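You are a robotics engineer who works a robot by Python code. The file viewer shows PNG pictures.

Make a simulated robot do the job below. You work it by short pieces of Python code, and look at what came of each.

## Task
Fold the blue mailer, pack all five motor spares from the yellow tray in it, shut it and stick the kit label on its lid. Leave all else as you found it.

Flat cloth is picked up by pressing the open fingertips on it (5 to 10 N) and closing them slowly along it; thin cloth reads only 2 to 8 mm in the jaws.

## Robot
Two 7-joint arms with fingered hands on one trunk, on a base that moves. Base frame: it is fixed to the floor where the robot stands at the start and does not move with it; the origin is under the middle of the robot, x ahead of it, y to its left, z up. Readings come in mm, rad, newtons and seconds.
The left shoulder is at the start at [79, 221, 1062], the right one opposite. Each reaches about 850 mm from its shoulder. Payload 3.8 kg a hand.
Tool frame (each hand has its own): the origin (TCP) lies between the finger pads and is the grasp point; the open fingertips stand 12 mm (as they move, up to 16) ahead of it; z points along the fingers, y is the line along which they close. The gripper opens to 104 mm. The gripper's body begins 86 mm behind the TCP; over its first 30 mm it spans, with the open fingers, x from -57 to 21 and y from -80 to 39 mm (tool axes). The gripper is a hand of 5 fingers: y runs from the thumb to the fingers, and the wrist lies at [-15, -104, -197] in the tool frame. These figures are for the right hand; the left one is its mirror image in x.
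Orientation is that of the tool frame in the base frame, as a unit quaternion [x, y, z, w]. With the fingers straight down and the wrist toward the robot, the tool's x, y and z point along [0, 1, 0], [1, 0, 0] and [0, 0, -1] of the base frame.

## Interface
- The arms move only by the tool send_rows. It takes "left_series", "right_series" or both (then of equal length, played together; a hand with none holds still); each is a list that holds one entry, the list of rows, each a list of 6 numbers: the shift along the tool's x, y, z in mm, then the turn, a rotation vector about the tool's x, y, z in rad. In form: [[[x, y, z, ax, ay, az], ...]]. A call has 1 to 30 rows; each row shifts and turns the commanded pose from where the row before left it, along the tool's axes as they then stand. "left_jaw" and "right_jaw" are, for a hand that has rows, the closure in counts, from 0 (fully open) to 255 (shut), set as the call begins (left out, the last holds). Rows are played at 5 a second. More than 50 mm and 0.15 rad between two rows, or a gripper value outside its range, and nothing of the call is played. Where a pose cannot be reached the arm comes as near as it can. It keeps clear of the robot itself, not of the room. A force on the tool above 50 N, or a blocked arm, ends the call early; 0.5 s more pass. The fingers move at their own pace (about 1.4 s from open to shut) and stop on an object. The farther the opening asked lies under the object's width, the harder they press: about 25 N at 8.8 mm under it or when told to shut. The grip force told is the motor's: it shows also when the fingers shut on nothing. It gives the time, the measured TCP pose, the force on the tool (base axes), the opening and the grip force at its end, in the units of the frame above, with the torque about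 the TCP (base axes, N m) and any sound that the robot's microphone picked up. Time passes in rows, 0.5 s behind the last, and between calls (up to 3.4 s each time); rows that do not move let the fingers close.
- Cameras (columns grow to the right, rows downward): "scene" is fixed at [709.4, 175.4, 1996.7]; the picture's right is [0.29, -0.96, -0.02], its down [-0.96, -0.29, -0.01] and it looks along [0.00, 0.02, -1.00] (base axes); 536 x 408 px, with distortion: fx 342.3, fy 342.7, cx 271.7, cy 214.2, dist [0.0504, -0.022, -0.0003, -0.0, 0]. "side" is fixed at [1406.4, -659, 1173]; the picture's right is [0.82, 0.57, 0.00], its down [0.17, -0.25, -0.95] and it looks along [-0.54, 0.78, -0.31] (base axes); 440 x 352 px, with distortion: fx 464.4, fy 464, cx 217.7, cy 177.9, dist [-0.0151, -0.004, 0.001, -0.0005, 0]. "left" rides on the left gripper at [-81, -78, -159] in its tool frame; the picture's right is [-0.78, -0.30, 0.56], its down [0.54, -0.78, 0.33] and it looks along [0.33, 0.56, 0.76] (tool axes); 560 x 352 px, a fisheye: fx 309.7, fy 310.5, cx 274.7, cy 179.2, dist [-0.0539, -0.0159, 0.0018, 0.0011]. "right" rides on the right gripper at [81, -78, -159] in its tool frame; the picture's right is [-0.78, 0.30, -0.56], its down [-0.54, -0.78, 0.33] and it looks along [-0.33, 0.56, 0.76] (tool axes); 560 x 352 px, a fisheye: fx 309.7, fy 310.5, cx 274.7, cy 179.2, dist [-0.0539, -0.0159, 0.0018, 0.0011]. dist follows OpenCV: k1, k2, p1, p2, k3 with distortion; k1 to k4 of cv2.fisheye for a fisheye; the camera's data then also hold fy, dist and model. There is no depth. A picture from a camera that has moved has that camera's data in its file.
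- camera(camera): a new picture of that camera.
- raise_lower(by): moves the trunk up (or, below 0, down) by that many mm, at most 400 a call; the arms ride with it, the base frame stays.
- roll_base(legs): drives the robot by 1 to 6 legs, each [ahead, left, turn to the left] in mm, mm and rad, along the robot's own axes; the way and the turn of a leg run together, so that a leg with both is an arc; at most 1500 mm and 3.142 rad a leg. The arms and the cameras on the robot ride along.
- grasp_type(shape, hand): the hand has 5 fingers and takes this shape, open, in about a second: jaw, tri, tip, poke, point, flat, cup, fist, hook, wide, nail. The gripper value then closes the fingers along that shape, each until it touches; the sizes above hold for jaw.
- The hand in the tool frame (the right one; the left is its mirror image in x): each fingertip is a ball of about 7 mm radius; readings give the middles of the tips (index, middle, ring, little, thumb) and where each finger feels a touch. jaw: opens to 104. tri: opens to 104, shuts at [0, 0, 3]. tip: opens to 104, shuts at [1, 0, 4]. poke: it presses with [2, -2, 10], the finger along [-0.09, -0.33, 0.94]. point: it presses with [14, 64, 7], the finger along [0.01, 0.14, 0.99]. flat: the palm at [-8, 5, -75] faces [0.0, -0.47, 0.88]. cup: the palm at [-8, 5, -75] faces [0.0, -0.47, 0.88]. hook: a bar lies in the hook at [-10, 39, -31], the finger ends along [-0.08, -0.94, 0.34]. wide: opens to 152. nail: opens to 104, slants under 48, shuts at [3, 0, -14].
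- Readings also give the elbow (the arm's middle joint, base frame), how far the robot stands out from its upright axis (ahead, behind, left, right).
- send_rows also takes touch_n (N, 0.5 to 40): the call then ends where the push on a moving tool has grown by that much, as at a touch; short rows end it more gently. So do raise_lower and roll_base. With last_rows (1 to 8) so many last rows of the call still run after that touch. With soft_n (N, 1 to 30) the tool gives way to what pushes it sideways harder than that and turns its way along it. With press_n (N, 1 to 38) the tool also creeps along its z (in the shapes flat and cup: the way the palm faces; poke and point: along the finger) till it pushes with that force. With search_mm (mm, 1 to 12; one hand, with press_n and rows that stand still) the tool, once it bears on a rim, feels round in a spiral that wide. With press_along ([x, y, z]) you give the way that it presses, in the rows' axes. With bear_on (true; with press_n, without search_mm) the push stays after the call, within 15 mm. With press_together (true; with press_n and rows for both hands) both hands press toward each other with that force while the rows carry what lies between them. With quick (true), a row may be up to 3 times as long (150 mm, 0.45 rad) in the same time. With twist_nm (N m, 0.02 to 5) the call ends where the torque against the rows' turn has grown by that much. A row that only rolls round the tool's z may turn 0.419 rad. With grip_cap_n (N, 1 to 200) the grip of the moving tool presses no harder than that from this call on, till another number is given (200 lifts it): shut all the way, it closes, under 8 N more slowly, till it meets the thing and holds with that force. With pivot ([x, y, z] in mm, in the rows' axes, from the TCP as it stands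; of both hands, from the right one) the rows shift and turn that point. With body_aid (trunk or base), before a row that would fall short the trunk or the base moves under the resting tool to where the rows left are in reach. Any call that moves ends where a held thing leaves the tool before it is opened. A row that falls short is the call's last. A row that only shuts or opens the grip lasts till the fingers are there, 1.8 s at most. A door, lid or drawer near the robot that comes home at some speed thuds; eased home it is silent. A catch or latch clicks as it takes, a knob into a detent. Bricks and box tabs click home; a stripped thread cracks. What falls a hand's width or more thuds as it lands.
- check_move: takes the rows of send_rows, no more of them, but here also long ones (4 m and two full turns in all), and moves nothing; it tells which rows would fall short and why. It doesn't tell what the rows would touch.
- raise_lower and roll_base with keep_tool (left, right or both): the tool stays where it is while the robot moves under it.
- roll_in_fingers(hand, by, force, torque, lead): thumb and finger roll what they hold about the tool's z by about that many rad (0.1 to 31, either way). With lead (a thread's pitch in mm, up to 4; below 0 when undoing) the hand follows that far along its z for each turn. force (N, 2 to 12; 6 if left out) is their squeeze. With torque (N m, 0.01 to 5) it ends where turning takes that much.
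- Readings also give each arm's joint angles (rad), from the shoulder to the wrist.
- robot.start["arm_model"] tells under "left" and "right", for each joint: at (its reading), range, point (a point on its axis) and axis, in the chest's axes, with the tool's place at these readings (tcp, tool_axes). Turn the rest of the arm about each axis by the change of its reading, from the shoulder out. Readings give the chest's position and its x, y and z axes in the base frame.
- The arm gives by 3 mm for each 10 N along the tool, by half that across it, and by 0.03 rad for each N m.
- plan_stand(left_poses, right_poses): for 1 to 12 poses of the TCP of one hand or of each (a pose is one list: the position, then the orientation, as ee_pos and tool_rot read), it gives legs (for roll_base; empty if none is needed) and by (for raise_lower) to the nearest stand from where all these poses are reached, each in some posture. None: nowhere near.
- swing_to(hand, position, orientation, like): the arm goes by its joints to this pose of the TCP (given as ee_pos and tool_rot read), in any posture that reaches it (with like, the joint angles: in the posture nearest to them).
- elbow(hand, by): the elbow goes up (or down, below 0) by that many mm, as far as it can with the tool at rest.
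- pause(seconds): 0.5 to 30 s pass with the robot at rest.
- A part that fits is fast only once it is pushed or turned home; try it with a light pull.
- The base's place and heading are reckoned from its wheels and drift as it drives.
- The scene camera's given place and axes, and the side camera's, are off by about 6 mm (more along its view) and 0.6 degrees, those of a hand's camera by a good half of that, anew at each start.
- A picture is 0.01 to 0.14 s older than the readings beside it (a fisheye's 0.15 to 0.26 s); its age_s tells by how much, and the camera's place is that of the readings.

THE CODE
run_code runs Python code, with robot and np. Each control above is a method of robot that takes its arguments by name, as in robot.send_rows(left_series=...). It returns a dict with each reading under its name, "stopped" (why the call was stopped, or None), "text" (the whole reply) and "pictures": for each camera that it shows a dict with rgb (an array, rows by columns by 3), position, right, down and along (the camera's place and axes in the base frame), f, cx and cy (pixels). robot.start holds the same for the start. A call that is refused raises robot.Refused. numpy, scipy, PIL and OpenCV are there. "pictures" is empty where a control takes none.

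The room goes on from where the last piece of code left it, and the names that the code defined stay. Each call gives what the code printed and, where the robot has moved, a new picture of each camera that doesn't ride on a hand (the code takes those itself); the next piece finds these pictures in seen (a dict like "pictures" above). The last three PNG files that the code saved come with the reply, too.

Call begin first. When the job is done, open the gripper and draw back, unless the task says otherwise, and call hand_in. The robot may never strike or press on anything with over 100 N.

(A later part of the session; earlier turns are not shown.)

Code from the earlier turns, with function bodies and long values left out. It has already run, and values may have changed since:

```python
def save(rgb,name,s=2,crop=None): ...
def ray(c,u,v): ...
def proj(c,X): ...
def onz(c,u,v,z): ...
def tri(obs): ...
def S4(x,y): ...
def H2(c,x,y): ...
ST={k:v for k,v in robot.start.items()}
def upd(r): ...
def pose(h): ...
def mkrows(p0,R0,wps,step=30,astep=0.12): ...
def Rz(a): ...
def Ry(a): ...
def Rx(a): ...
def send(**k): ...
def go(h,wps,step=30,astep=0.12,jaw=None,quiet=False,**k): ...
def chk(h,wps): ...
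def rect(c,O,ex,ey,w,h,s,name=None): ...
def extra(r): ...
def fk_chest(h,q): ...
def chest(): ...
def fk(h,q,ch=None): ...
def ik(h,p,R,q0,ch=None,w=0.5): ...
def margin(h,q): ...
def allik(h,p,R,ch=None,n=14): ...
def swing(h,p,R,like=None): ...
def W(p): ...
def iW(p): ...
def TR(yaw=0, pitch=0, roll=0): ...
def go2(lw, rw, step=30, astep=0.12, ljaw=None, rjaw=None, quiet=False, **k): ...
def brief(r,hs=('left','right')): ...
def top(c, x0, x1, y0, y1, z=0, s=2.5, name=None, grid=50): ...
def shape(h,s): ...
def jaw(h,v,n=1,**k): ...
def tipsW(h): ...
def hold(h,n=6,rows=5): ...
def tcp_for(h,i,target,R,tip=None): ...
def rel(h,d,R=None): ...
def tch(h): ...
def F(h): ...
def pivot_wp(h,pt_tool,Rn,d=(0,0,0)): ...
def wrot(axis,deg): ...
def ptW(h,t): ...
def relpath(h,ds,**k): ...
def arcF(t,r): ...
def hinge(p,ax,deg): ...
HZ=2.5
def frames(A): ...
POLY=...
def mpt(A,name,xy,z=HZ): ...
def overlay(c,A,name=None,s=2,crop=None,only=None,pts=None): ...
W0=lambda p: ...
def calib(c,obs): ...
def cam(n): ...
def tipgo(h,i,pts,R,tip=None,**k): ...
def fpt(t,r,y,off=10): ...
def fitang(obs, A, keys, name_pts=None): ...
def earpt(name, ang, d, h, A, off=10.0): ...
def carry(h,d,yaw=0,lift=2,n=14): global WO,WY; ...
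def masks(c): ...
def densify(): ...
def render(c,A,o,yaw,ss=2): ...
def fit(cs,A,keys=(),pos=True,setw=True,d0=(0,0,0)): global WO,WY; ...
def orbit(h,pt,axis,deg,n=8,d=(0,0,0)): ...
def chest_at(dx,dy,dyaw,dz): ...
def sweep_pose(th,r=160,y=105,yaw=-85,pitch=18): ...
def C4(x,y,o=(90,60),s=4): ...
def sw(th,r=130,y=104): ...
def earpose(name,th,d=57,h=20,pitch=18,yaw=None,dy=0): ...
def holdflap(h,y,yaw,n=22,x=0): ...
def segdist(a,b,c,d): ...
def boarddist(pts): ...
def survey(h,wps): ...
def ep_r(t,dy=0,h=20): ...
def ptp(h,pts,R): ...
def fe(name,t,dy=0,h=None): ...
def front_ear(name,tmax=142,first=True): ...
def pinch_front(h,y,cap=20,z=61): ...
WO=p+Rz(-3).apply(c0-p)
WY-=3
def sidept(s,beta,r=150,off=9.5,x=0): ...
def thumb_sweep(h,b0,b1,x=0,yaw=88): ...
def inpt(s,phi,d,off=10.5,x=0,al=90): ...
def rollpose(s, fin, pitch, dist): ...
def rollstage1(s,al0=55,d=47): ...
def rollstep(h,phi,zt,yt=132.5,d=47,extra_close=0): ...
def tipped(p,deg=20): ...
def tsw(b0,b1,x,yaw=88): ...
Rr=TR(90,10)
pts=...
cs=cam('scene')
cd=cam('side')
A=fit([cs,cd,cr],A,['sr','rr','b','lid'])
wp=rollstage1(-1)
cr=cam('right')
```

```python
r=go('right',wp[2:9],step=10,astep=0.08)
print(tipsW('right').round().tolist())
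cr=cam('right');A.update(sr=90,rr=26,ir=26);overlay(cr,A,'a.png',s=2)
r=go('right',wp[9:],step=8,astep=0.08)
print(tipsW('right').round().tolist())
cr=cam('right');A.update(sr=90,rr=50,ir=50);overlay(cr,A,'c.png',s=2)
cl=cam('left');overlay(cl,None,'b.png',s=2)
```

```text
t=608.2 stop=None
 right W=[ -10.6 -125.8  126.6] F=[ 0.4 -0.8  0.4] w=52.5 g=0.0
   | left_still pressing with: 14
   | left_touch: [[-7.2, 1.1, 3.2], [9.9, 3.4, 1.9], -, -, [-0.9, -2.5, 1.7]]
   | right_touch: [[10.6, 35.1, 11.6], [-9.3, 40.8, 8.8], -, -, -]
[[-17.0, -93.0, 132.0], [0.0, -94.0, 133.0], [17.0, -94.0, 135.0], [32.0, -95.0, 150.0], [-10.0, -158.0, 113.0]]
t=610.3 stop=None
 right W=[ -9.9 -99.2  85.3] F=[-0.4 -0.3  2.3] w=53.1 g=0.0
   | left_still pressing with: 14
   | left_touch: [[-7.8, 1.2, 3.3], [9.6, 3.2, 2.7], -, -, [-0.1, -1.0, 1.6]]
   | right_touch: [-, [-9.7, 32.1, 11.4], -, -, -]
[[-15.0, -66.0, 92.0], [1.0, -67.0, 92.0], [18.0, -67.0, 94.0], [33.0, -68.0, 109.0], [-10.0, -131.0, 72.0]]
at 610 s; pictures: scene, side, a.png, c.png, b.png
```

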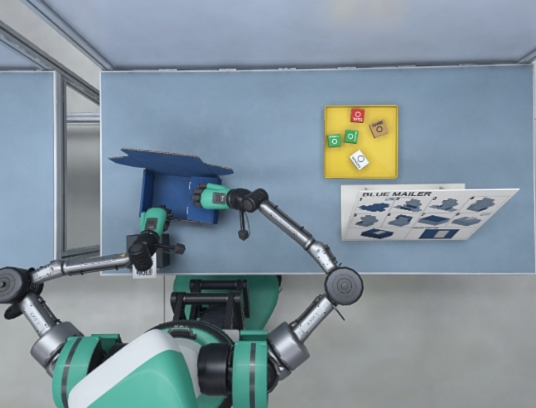

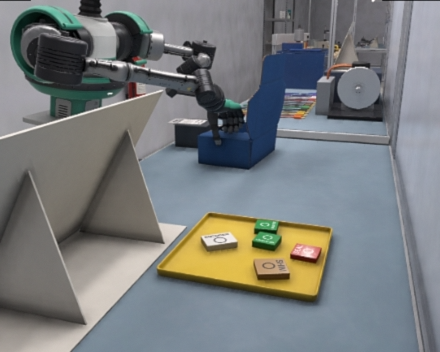

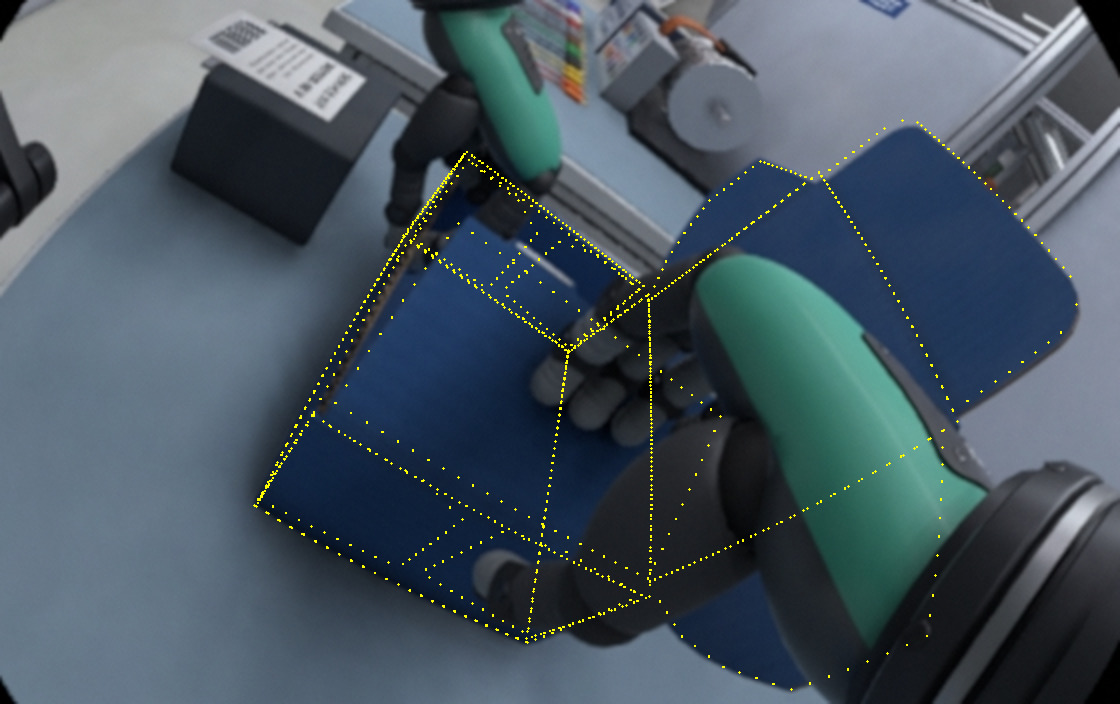

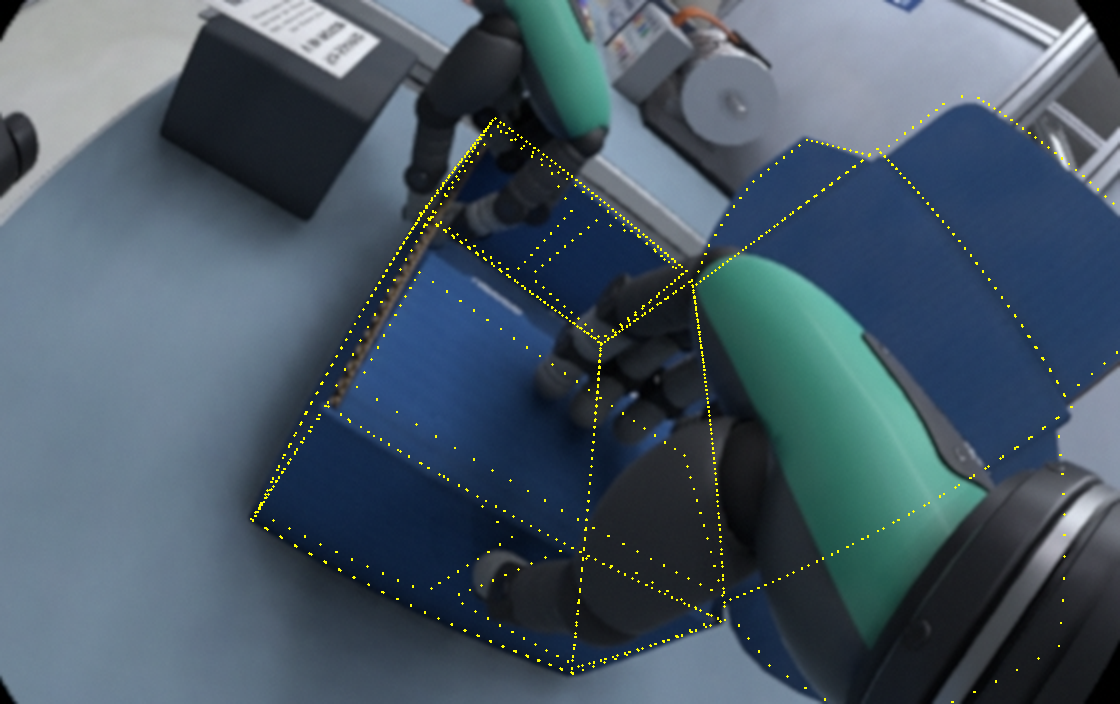

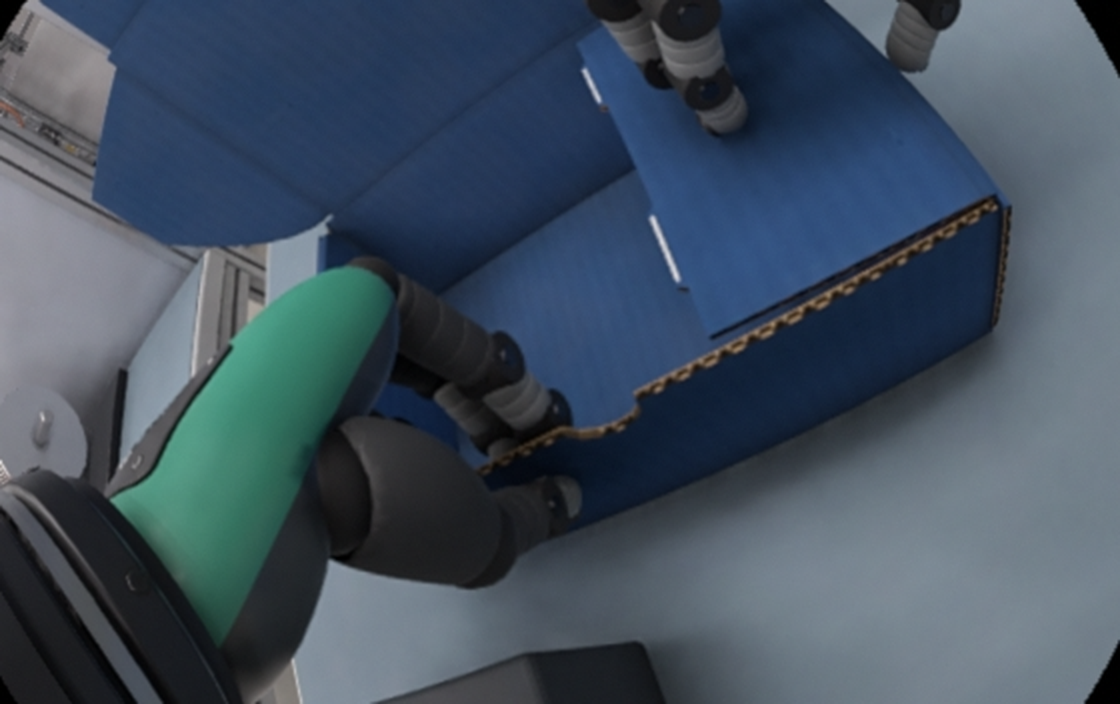

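```python
for phi,zt in [(115,66),(130,57),(143,50)]:
    r=rollstep('right',phi,zt)
    if r['stopped']: print(r['stopped']);break
cl=cam('left');overlay(cl,None,'b.png',s=2)
cr=cam('right');overlay(cr,None,'c.png',s=2)
```

```text
115 123 [[-1.0, -63.0, 79.0], [-12.0, -131.0, 66.0]] [1.3 0.5 2.3] 54.0 0.1 ['right_touch: [-, [-9.3, 33.8, 11.4], -, -, -]']
130 134 [[-1.0, -69.0, 66.0], [-11.0, -134.0, 57.0]] [-0.3  0.5  3. ] 50.4 0.0 ['right_touch: [-, [-10.4, 30.1, 12.1], -, -, -]']
143 149 [[-0.0, -74.0, 57.0], [-10.0, -132.0, 51.0]] [-0.5  1.8  3.3] 43.7 0.0 ['right_touch: [[6.5, 24.8, 8.5], [-12.1, 25.4, 10.6], -, -, -]']
at 614 s; pictures: scene, side, b.png, c.png
```

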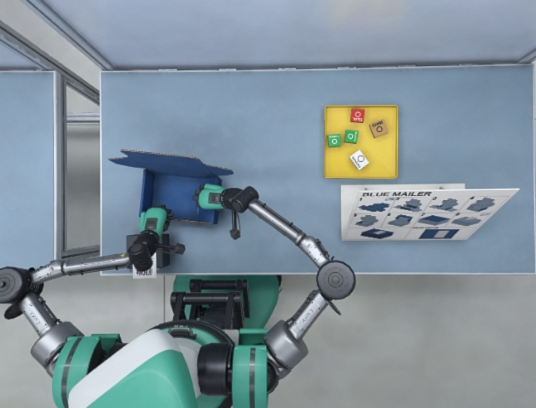

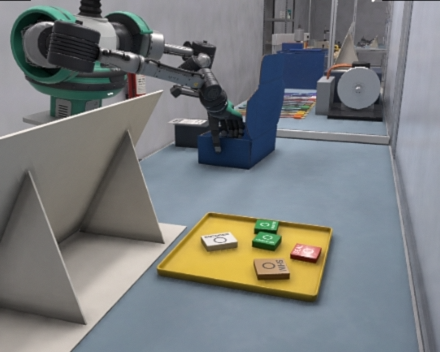

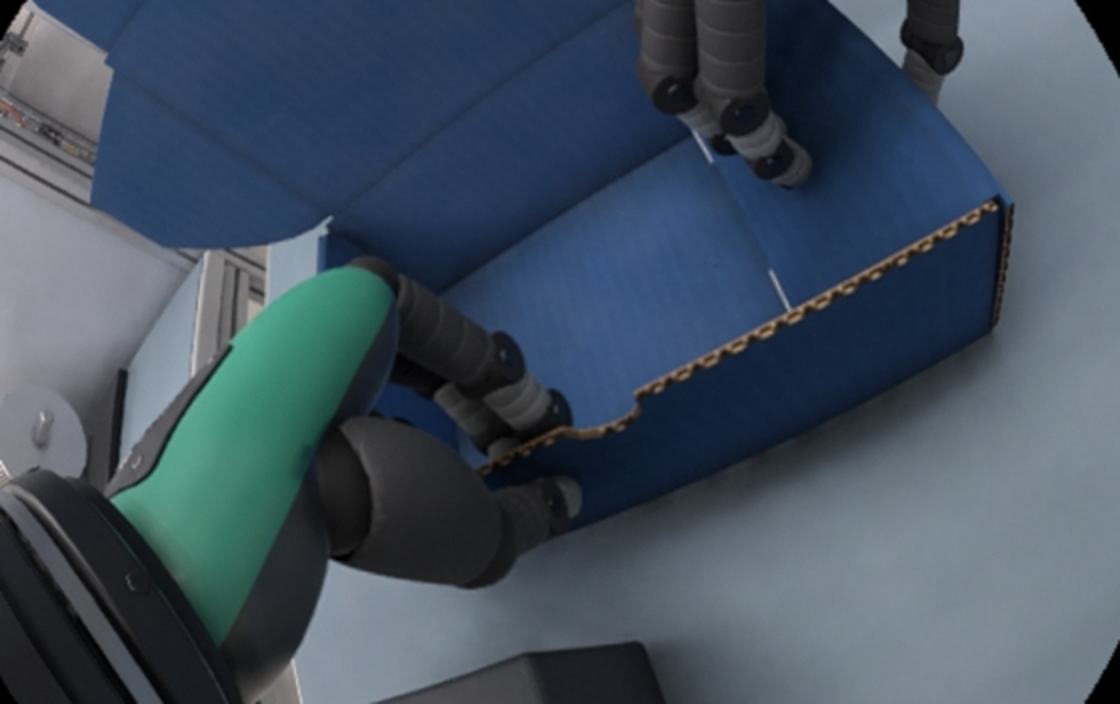

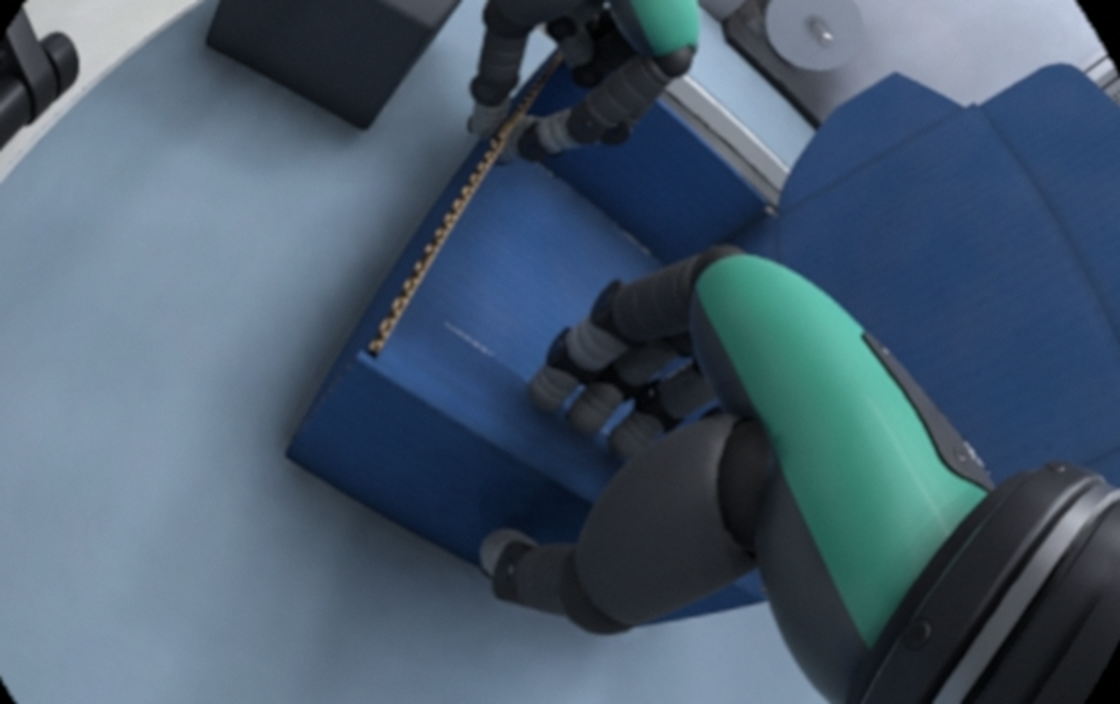

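```python
for phi,zt in [(155,44),(167,41)]:
    r=rollstep('right',phi,zt)
    if r['stopped']: print(r['stopped']);break
r=jaw('right',200,3)
print(tipsW('right').round().tolist(),F('right'),ST['right_width'],ST['right_grasp_force'],extra(r))
cl=cam('left');overlay(cl,None,'b.png',s=2)
cr=cam('right');overlay(cr,None,'c.png',s=2)
```

```text
155 167 [[1.0, -82.0, 47.0], [-12.0, -129.0, 46.0]] [0.3 2.8 1.7] 34.9 0.0 ['right_touch: [[5.9, 20.2, 6.0], [-10.9, 20.3, 6.8], [-27.7, 17.5, 2.7], -, -]']
167 188 [[1.0, -90.0, 43.0], [-11.0, -124.0, 45.0]] [-0.4 -0.3  2.9] 27.9 5.1 ['right_touch: [[6.0, 15.1, 4.0], [-11.2, 14.3, 3.5], -, -, [0.2, -6.4, 0.7]]']
[[-16.0, -92.0, 41.0], [1.0, -92.0, 41.0], [18.0, -93.0, 45.0], [33.0, -96.0, 57.0], [-10.0, -126.0, 42.0]] [ 0.1 -0.1  2.5] 23.6 4.2 ['left_mean force: [-0.73, -0.42, 13.3]', 'left_still pressing with: 14', 'left_touch: [[-8.2, 0.9, 3.2], [9.6, 2.6, 2.6], -, -, [-1.4, -1.0, 2.5]]', 'right_mean force: [0.06, -0.09, 2.42]', 'right_touch: [[6.8, 14.5, 5.0], [-10.8, 14.5, 5.3], -, -, [-0.4, -7.0, 2.2]]', "right joints allow a turn about the tool's z of: [0.349, -2.618]"]
at 617 s; pictures: scene, side, b.png, c.png
```

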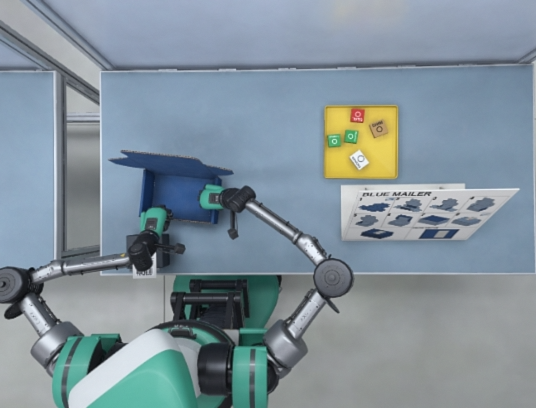

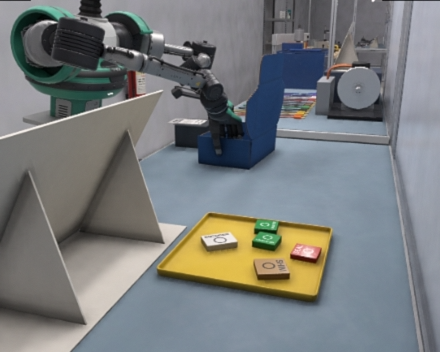

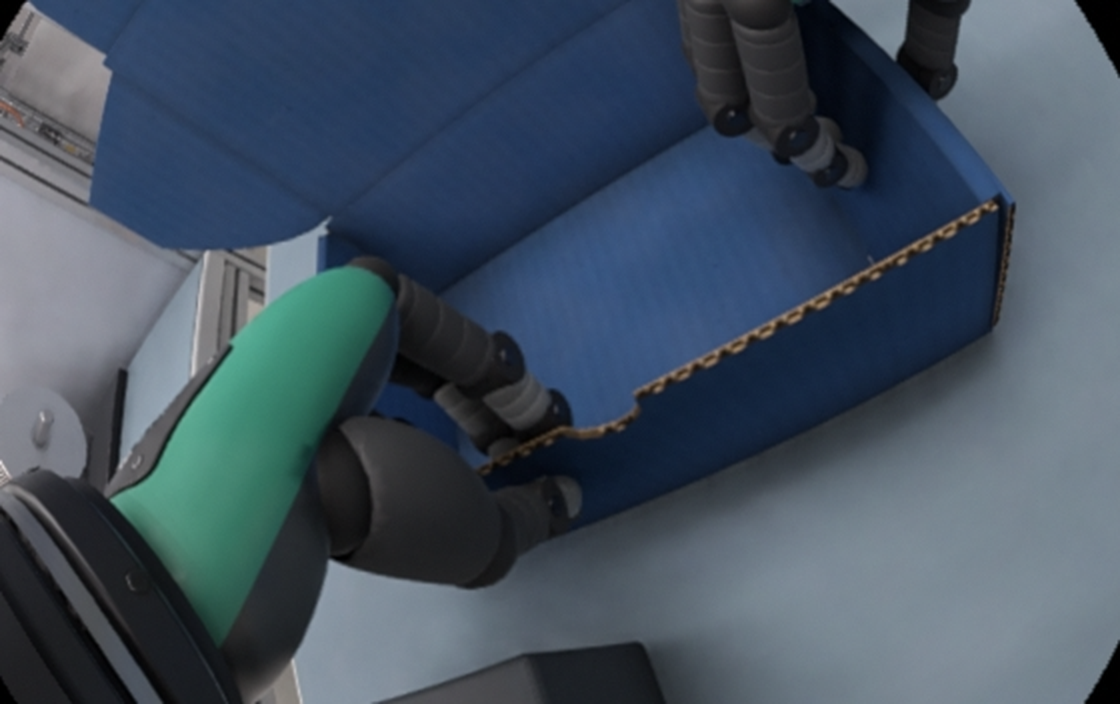

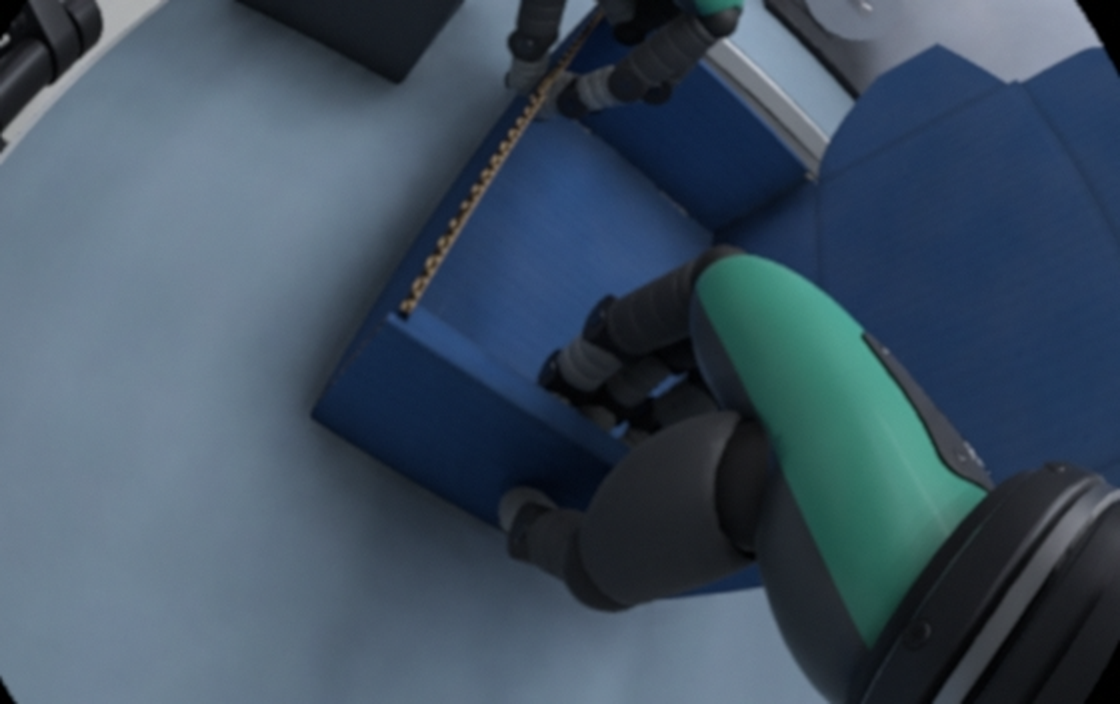

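```python
r=relpath('right',[[0,-3,-25]],step=4,jaw=195)
print(tipsW('right').round().tolist(),extra(r))
r=jaw('right',255,6,grip_cap_n=200)
print(tipsW('right').round().tolist(),F('right'),ST['right_width'],ST['right_grasp_force'],extra(r))
cl=cam('left');overlay(cl,None,'b.png',s=2)
```

```text
t=618.5 stop=None
 right W=[ -10.3 -106.6   24.8] F=[ 0.6 10.   9.1] w=25.4 g=0.1
   | left_still pressing with: 14
   | left_touch: [[-8.7, 1.4, 3.3], [8.9, 3.1, 2.6], -, -, [0.1, -1.6, 1.8]]
   | right_touch: [[6.2, 16.9, 6.1], [-10.8, 16.0, 5.1], [-27.1, 14.7, 1.5], -, -]
[[-16.0, -86.0, 21.0], [2.0, -86.0, 23.0], [17.0, -85.0, 26.0], [32.0, -86.0, 37.0], [-11.0, -126.0, 21.0]] ['left_still pressing with: 14', 'left_touch: [[-8.7, 1.4, 3.3], [8.9, 3.1, 2.6], -, -, [0.1, -1.6, 1.8]]', 'right_touch: [[6.2, 16.9, 6.1], [-10.8, 16.0, 5.1], [-27.1, 14.7, 1.5], -, -]', "right joints allow a turn about the tool's z of: [0.349, -2.443]"]
[[-18.0, -94.0, 20.0], [-1.0, -94.0, 21.0], [15.0, -94.0, 24.0], [31.0, -96.0, 34.0], [-12.0, -124.0, 21.0]] [-0.8  1.5  6.3] 21.6 25.4 ['left_mean force: [-0.32, -0.91, 13.84]', 'left_still pressing with: 14', 'left_touch: [[-8.0, 0.8, 2.7], [10.2, 3.0, 2.3], -, -, [0.3, -1.4, 2.0]]', 'right_mean force: [-1.52, 4.51, 7.89]', 'right_touch: [[6.2, 14.3, 4.1], [-11.4, 14.9, 2.5], [-26.9, 12.5, -0.4], [-43.0, 10.7, -10.6], [-0.5, -5.7, 0.6]]', "right joints allow a turn about the tool's z of: [0.349, -2.443]"]
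at 621 s; pictures: scene, side, b.png
```

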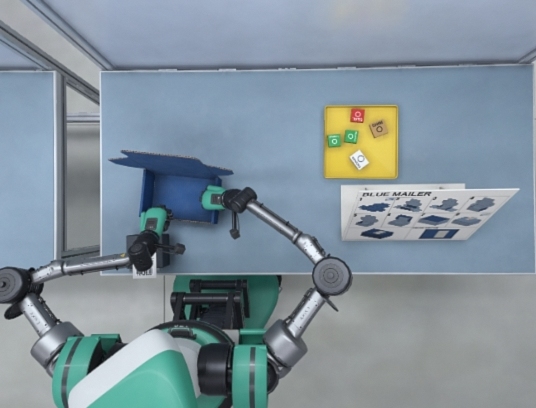

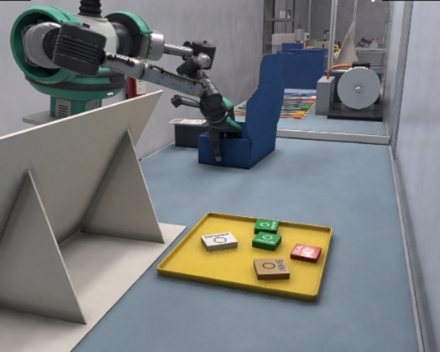

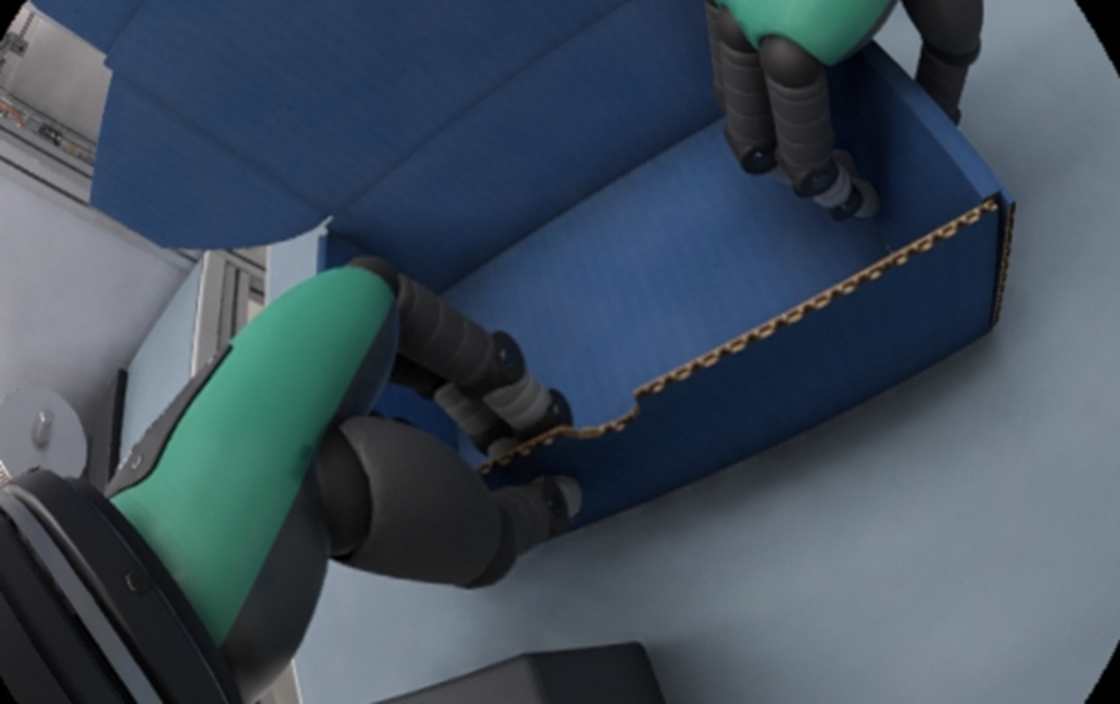

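```python
def st(h,r): print(tipsW(h)[[1,4]].round().tolist(),F(h),ST[h+'_width'],ST[h+'_grasp_force'],[l for l in extra(r) if 'heard' in l or l.startswith(h+'_mean')])
def wrows(h,ds):
    p,R=pose(h);return [list(R.inv().apply(Rz(WY).apply(np.array(d,float))))+[0,0,0] for d in ds]
r=send(right_series=[wrows('right',[[0,0,1],[0,0,1],[0,0,0],[0,0,0],[0,0,0]])]);st('right',r)
r=send(right_series=[wrows('right',[[0,0,1],[0,0,0],[0,0,0],[0,0,0]])]);st('right',r)
```

```text
[[-1.0, -97.0, 22.0], [-12.0, -125.0, 21.0]] [ 0.6 -0.3  5.8] 18.4 24.5 ['right_mean force: [-0.2, 0.14, 5.36]']
[[1.0, -104.0, 21.0], [-10.0, -123.0, 21.0]] [-0.7 -3.8  1.2] 14.7 24.9 ['right_mean force: [0.66, -2.92, 1.79]']
at 623 s; pictures: scene, side
```

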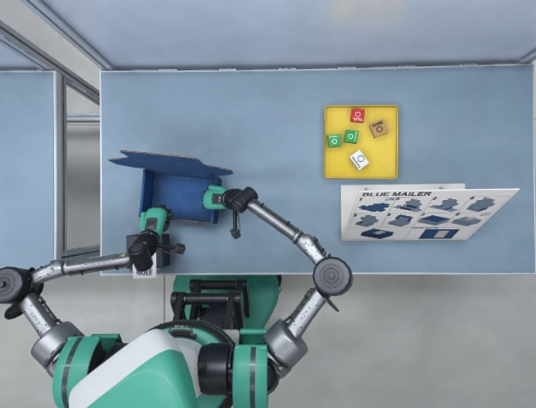

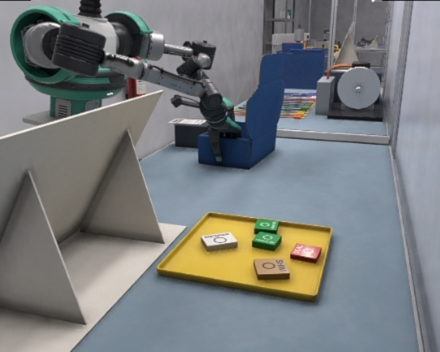

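```python
r=send(right_series=[wrows('right',[[0,-1,0.5],[0,0,0],[0,0,0],[0,0,0],[0,0,0]])]);st('right',r)
r=send(right_series=[wrows('right',[[0,0,0]]*5)]);st('right',r)
cl=cam('left');overlay(cl,None,'a.png',s=2)
r=jaw('right',165,5);st('right',r)
cl=cam('left');overlay(cl,None,'b.png',s=2)
```

```text
[[2.0, -105.0, 21.0], [-10.0, -123.0, 21.0]] [ 0.4 -1.7 -0.1] 13.3 25.0 ['right_mean force: [0.59, -2.6, 0.41]']
[[1.0, -105.0, 21.0], [-10.0, -123.0, 21.0]] [-0.9 -3.9  0.2] 12.3 25.0 ['right_mean force: [0.5, -2.44, 0.41]']
[[1.0, -90.0, 18.0], [-10.0, -141.0, 19.0]] [-0.3 -0.  -0.4] 37.8 0.1 ['right_mean force: [-0.04, -0.57, 0.16]', 'heard: click, click']
at 627 s; pictures: scene, side, a.png, b.png
```

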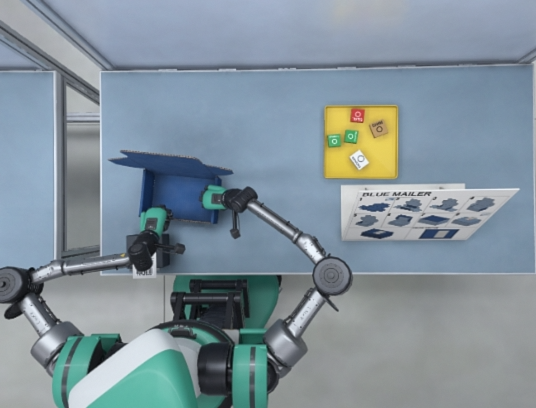

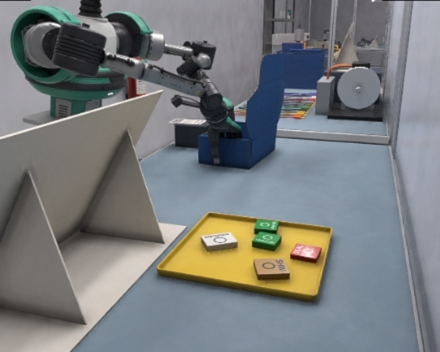

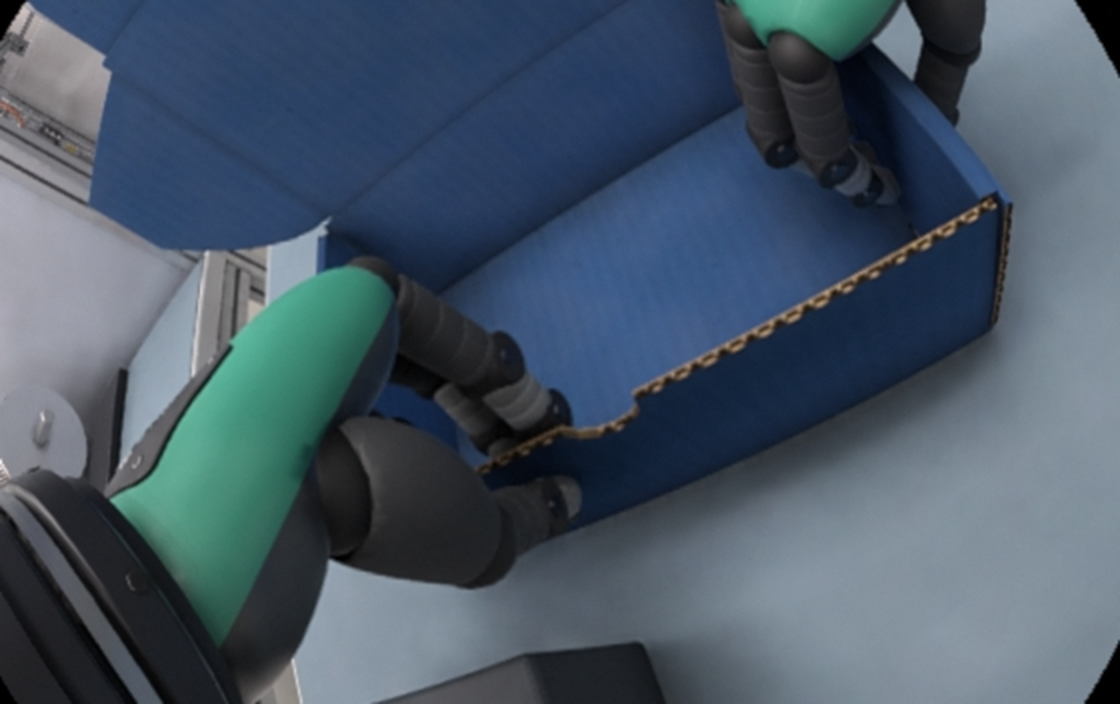

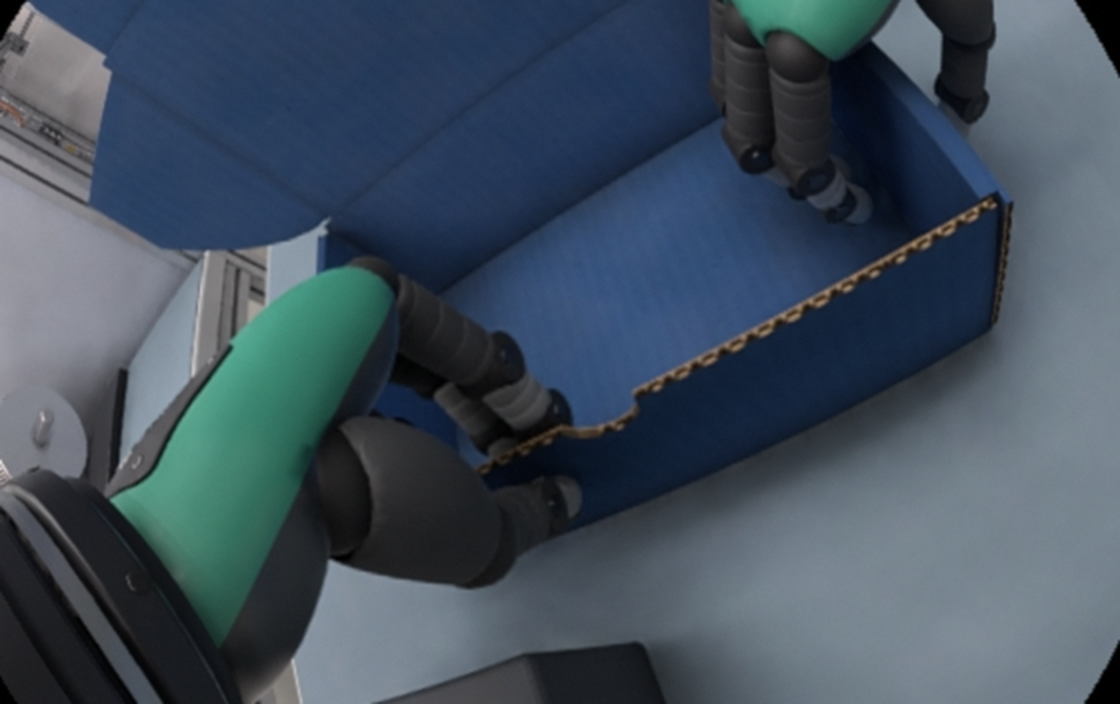

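```python
r=relpath('right',[[0,0,100],[-10,-60,150],[-20,-130,160]],step=20)
A.update(sr=90,rr=90,ir=90,fr=90,br=90)
cs=cam('scene');cd=cam('side');cr=cam('right');cl=cam('left')
A=fit([cs,cd,cr],A,['b','lid'])
print(WO,WY)
overlay(cd,A,'b.png',s=4,crop=(170,30,330,190));overlay(cr,A,'c.png',s=2);overlay(cl,A,'a.png',s=2)
print(POLY['wr'],POLY['tk'],POLY['lid'],POLY['b'])
print(r['text'])
```

```text
t=630.2 stop=None
 right W=[ -30.6 -244.8  184. ] F=[ 0.2 -0.6 -0.1] w=37.8 g=0.1
   | left_still pressing with: 14
   | left_touch: [[-7.0, 0.8, 2.8], [10.2, 2.4, 1.6], -, -, [0.7, -1.5, 2.1]]
fit [-0.8  0.6 -0.2] {'b': np.float64(85.1), 'lid': np.float64(1.2)} 5118
[689.42 510.08 801.  ] 11.126464926300885
[(300, -109.5), (274, -181), (223, -181), (195, -163), (175, -143), (163, -122), (160, -109.5)] [(307, -104), (362, -104), (375, -98), (381, -85), (381, 85), (375, 98), (362, 104), (307, 104)] [(157, -109.5), (307, -109.5), (307, 109.5), (157, 109.5)] [(76.0, -117.5), (157, -117.5), (157, 117.5), (76.0, 117.5)]
clock: 630.2
left_ee_pos: [608.3, 531.5, 856.7]
left_tool_rot: [0.59, 0.807, 0.002, -0.003]
left_wrist_force: [-0.5, -0.9, 13.1]
left_still pressing with: 14
left_torque: [0.02, -0.02, -0.01]
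left_width: 2.1
left_grasp_force: 19.9
left_shape: tri
left_fingertips: [[-6.6, 5.3, 4.5], [9.5, 8.1, 1.9], [25.7, -4.4, -66.1], [36.9, -6.6, -69.8], [0.4, -5.1, 2.2]]
left_touch: [[-7.0, 0.8, 2.8], [10.2, 2.4, 1.6], -, -, [0.7, -1.5, 2.1]]
left_joint angles: [1.464, 0.901, -1.588, 2.328, 0.653, -1.464, 1.499]
left_elbow: [343.3, 799.9, 1075.9]
right_ee_pos: [708.5, 263.6, 985.0]
right_tool_rot: [-0.097, 0.995, 0.015, -0.001]
right_wrist_force: [0.3, -0.6, -0.1]
right_torque: [0.0, 0.0, 0.02]
right_width: 37.8
right_grasp_force: 0.1
right_shape: jaw
right_fingertips: [[6.0, 24.5, 3.7], [-11.1, 24.8, 4.6], [-26.7, 26.1, 0.0], [-42.9, 27.9, -12.9], [-0.7, -25.9, 2.1]]
right_joint angles: [2.051, 1.208, -1.812, 1.913, 2.208, -1.129, -0.892]
right_elbow: [540.7, -93.6, 1169.6]
right joints allow a turn about the tool's z of: [3.665, -2.443]
trunk travel left (down, up): [-211.0, 245.0]
robot x, y, heading: [229.0, 311.8, 0.291]
stands out: [511.0, 368.0, 485.0, 554.0]
chest position: [241.3, 316.6, 1137.4]
chest axes: [[0.9455, 0.2857, -0.1564], [-0.2892, 0.9573, 0.0004], [0.1499, 0.0449, 0.9877]]
at 630 s; pictures: scene, side, b.png, c.png, a.png
```

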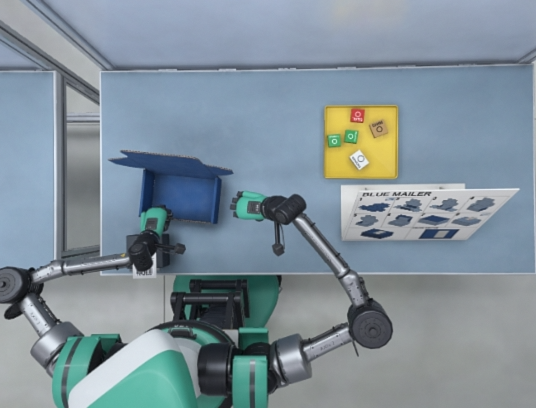

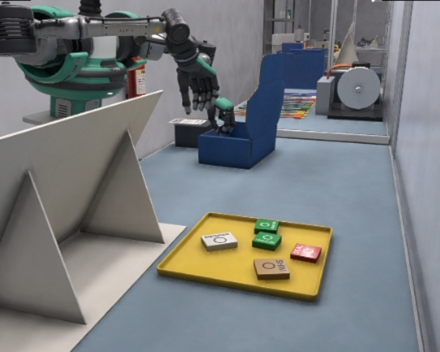

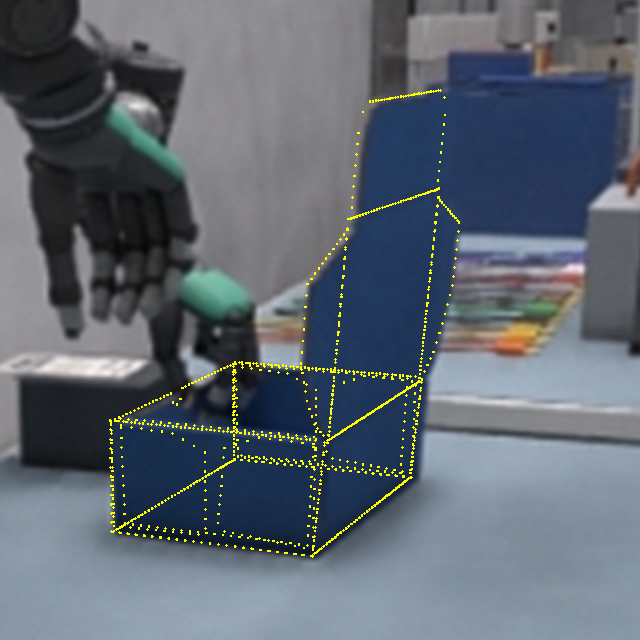

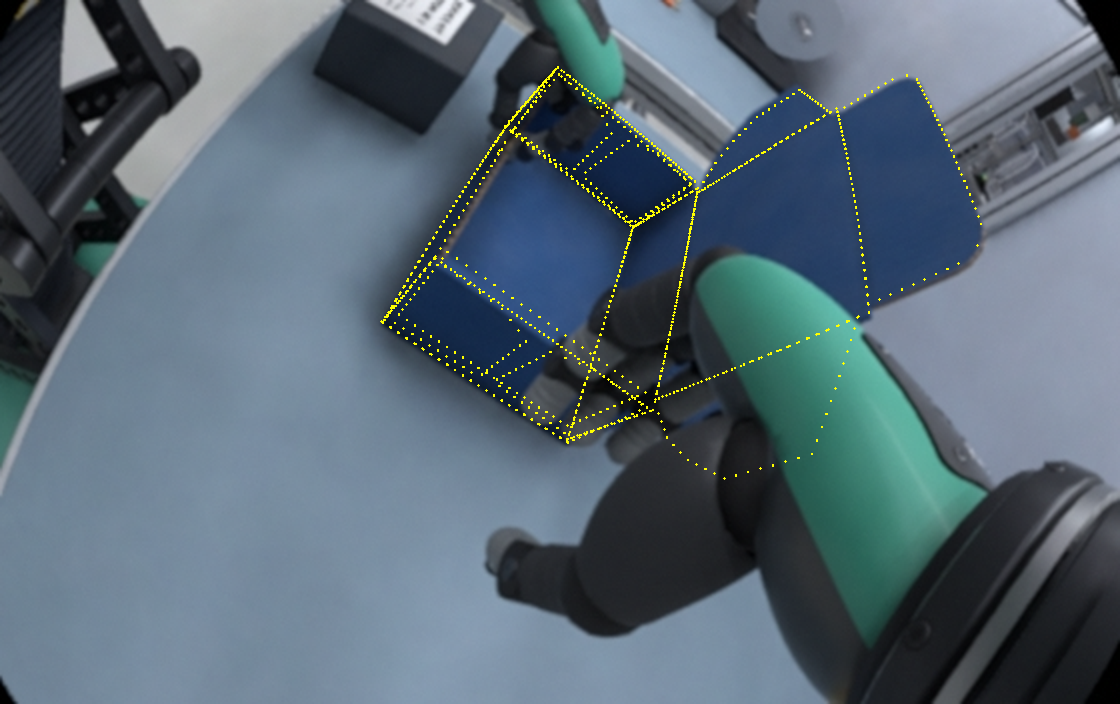

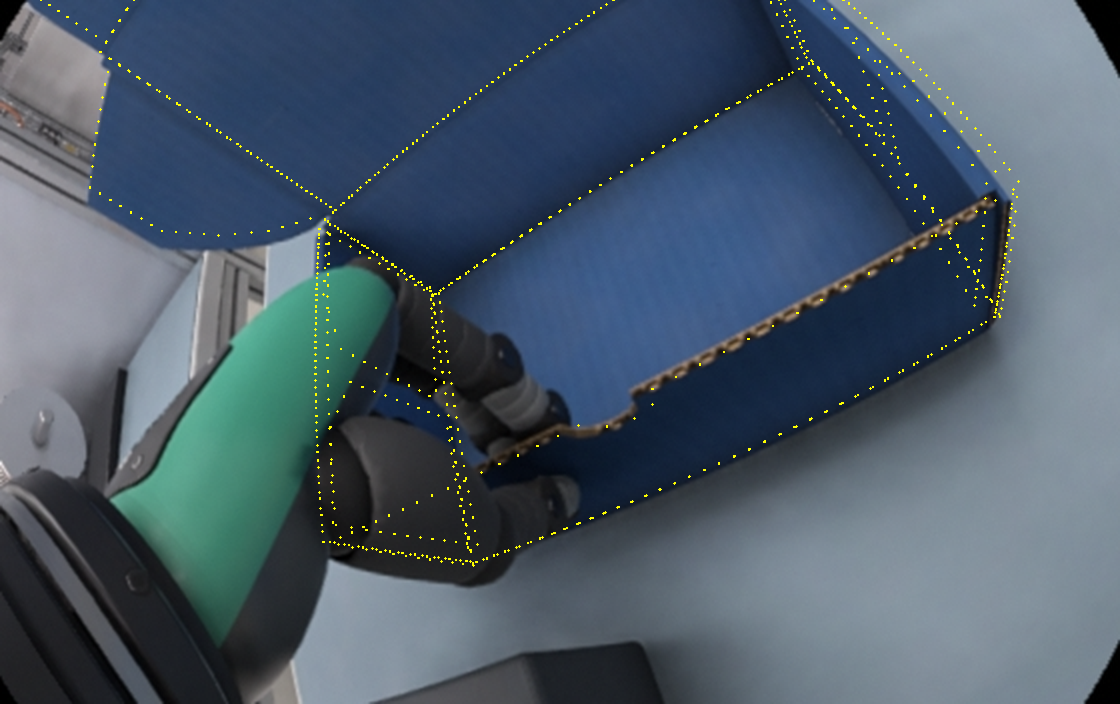

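```python
def wingpt(s,th,r=55,xf=225,off=9.5,B=None):
    n='wl' if s>0 else 'wr'
    return mpt({**(B or A),n:th},n,(xf,s*(109.5+r)),HZ-off)
def wingpose(s,th,jv,tilt=15,yaw=0,r=55,xf=225,d=(0,0,0)):
    dist=118.5-0.407*jv
    R=TR(-s*yaw,0,-s*(90-tilt));t=np.array([0,-dist/2,2.3])
    return W(wingpt(s,th,r,xf)+np.array(d))-R.apply(t),R
for tilt,yaw in[(0,0),(15,0),(30,0),(15,-15),(30,-15)]:
    print('tilt',tilt,'yaw',yaw)
    wp=[wingpose(-1,0,0,tilt,yaw,d=(15,-50,20)),wingpose(-1,0,0,tilt,yaw),wingpose(-1,60,40,tilt,yaw),wingpose(-1,100,120,tilt,yaw),wingpose(-1,145,172,tilt,yaw)]
    survey('right',wp)
```

```text
tilt 0 yaw 0
0.0 [ 0.91  0.89 -0.86  1.35  2.81 -0.53 -0.17] el [-244. -516.  196.] wr [  67. -414.  155.] cam [  93. -376.  251.] board 105 230
0.0 [ 0.86  0.82 -0.86  1.42  2.79 -0.42 -0.21] el [-244. -502.  178.] wr [  52. -364.  135.] cam [  78. -326.  231.] board 139 224
0.0 [ 0.69  0.93 -0.79  1.72  2.81 -0.26 -0.24] el [-280. -528.  175.] wr [  -9. -345.  139.] cam [  18. -307.  235.] board 163 249
0.0 [ 0.65  0.91 -0.82  1.84  2.79 -0.13 -0.25] el [-285. -525.  168.] wr [ -38. -309.  140.] cam [ -11. -271.  236.] board 190 250
0.0 [ 0.75  0.82 -0.92  1.8   2.77 -0.06 -0.25] el [-263. -504.  161.] wr [ -32. -269.  139.] cam [  -6. -231.  235.] board 200 232
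tilt 15 yaw 0
0.0 [ 1.32  1.03 -1.36  1.44  2.81 -0.41 -0.09] el [-231. -539.  267.] wr [  67. -411.  208.] cam [  93. -349.  290.] board 106 250
0.0 [ 1.28  0.98 -1.37  1.52  2.8  -0.27 -0.1 ] el [-224. -528.  255.] wr [  52. -361.  188.] cam [  78. -299.  270.] board 140 238
0.0 [ 1.26  1.11 -1.41  1.81  2.79 -0.1  -0.09] el [-251. -553.  264.] wr [  -9. -342.  191.] cam [  18. -280.  274.] board 168 265
0.0 [ 1.32  1.1  -1.5   1.93  2.81  0.05 -0.1 ] el [-245. -550.  269.] wr [ -38. -306.  192.] cam [ -11. -244.  275.] board 194 263
0.0 [ 1.4   0.98 -1.59  1.89  2.81  0.13 -0.07] el [-218. -527.  269.] wr [ -32. -267.  191.] cam [  -6. -205.  274.] board 202 240
tilt 30 yaw 0
0.0 [ 1.88  1.02 -1.99  1.5   2.77 -0.31  0.04] el [-218. -536.  345.] wr [  67. -395.  257.] cam [  93. -314.  321.] board 126 276
0.0 [ 1.88  0.95 -2.04  1.59  2.77 -0.16  0.07] el [-204. -522.  346.] wr [  52. -345.  237.] cam [  78. -264.  301.] board 160 265
0.0 [ 2.08  1.01 -2.26  1.87  2.8   0.02  0.09] el [-224. -537.  372.] wr [  -9. -326.  241.] cam [  18. -244.  305.] board 194 294
0.0 [ 2.17  0.94 -2.36  1.99  2.81  0.17  0.15] el [-214. -523.  392.] wr [ -38. -290.  241.] cam [ -11. -208.  305.] board 226 296
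0.0 [ 2.16  0.78 -2.36  1.94  2.81  0.25  0.25] el [-188. -489.  404.] wr [ -32. -250.  240.] cam [  -6. -169.  304.] board 242 283
tilt 15 yaw -15
0.0 [ 1.35  1.16 -1.45  1.69  2.81 -0.   -0.01] el [-256. -561.  280.] wr [  17. -393.  208.] cam [  59. -340.  290.] board 132 278
0.0 [ 1.32  1.08 -1.47  1.75  2.79  0.14 -0.02] el [-243. -548.  268.] wr [   2. -343.  188.] cam [  44. -290.  270.] board 163 260
0.0 [ 1.3   1.18 -1.51  2.01  2.81  0.3  -0.05] el [-264. -564.  274.] wr [ -58. -321.  191.] cam [ -16. -269.  274.] board 198 282
0.0 [ 1.4   1.12 -1.64  2.11  2.81  0.47 -0.04] el [-248. -555.  279.] wr [ -86. -281.  192.] cam [ -45. -228.  275.] board 221 270
0.0 [ 1.55  0.97 -1.81  2.05  2.81  0.58  0.04] el [-210. -525.  291.] wr [ -80. -239.  191.] cam [ -39. -186.  274.] board 222 243
tilt 30 yaw -15
0.0 [ 2.23  1.   -2.43  1.73  2.81  0.08  0.24] el [-231. -538.  395.] wr [  21. -377.  257.] cam [  68. -305.  321.] board 156 311
0.0 [ 2.21  0.88 -2.46  1.8   2.81  0.24  0.31] el [-208. -514.  402.] wr [   6. -327.  237.] cam [  53. -255.  301.] board 193 296
13.0 [ 2.26  0.95 -2.52  2.02  2.81  0.39  0.26] el [-225. -530.  403.] wr [ -50. -312.  229.] cam [  -7. -234.  305.] board 220 309
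22.3 [ 2.25  0.87 -2.52  2.11  2.81  0.53  0.3 ] el [-209. -512.  409.] wr [ -77. -277.  221.] cam [ -36. -194.  305.] board 246 300
27.9 [ 2.24  0.69 -2.52  2.04  2.81  0.59  0.44] el [-182. -470.  425.] wr [ -67. -241.  218.] cam [ -29. -152.  304.] board 261 293
at 630 s; pictures: none, as the robot has not moved
```

```python
TL,YW=15,8
pre=wingpose(-1,0,0,TL,YW,d=(18,-60,25))
at=wingpose(-1,0,0,TL,YW,d=(10,0,0))
p,R=pose('right')
mid=(W([40,-300,200]),TR(45,0,35))
wp=[mid,pre]
survey('right',[mid,pre,at,wingpose(-1,60,40,TL,YW),wingpose(-1,100,120,TL,YW),wingpose(-1,145,172,TL,YW)])
print(chk('right',wp+[at,wingpose(-1,60,40,TL,YW),wingpose(-1,100,120,TL,YW),wingpose(-1,145,172,TL,YW)])['text'][:300])
r=go('right',wp,step=25,astep=0.1,jaw=0)
print(tipsW('right').round().tolist(),ST['right_joint angles'])
cr=cam('right');overlay(cr,A,'c.png',s=2)
```

```text
0.0 [ 2.01  1.19 -1.87  1.51  2.47 -1.15 -0.36] el [-258. -565.  359.] wr [  55. -463.  353.] cam [   2. -373.  377.] board 115 318
0.0 [ 1.35  0.95 -1.35  1.25  2.81 -0.65 -0.13] el [-213. -522.  266.] wr [  97. -425.  213.] cam [ 115. -361.  295.] board 93 235
0.0 [ 1.31  0.87 -1.36  1.32  2.8  -0.51 -0.14] el [-202. -504.  251.] wr [  89. -365.  188.] cam [ 107. -301.  270.] board 132 221
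0.0 [ 1.27  1.05 -1.39  1.68  2.79 -0.31 -0.12] el [-238. -542.  259.] wr [  19. -347.  191.] cam [  37. -282.  274.] board 156 252
0.0 [ 1.3   1.05 -1.45  1.82  2.77 -0.17 -0.09] el [-237. -542.  263.] wr [ -10. -314.  192.] cam [   8. -249.  275.] board 181 252
0.0 [ 1.37  0.95 -1.53  1.78  2.77 -0.09 -0.07] el [-213. -520.  263.] wr [  -4. -276.  191.] cam [  14. -211.  274.] board 191 233
every row is in reach
right fingertips at the last pose, as now bent (base frame): [[796.0, 470.0, 957.0], [797.0, 466.0, 940.0], [801.0, 458.0, 926.0], [808.0, 443.0, 914.0], [749.0, 450.0, 951.0]]
every row is in reach
right fingertips at the last pose, as now bent (base frame): [[796.0, 470.0, 957.0], [797.0, 466.0, 940.0], [801.0, 458.0, 926.0], [808.0, 443.0, 914.0], [749.0, 450.0, 951.0]]
t=634.7 stop=None
 right W=[ 174.5 -218.   172.4] F=[-0.6  0.3 -0.2] w=95.6 g=0.0
   | left_still pressing with: 14
   | left_touch: [[-6.7, 0.8, 3.0], [10.1, 3.1, 2.2], -, -, [0.4, -0.1, 2.8]]
[[232.0, -205.0, 178.0], [232.0, -209.0, 160.0], [234.0, -217.0, 146.0], [233.0, -238.0, 136.0], [115.0, -225.0, 172.0]] [1.264, 0.929, -1.208, 1.234, 2.688, -0.682, -0.066]
at 635 s; pictures: scene, side, c.png
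```

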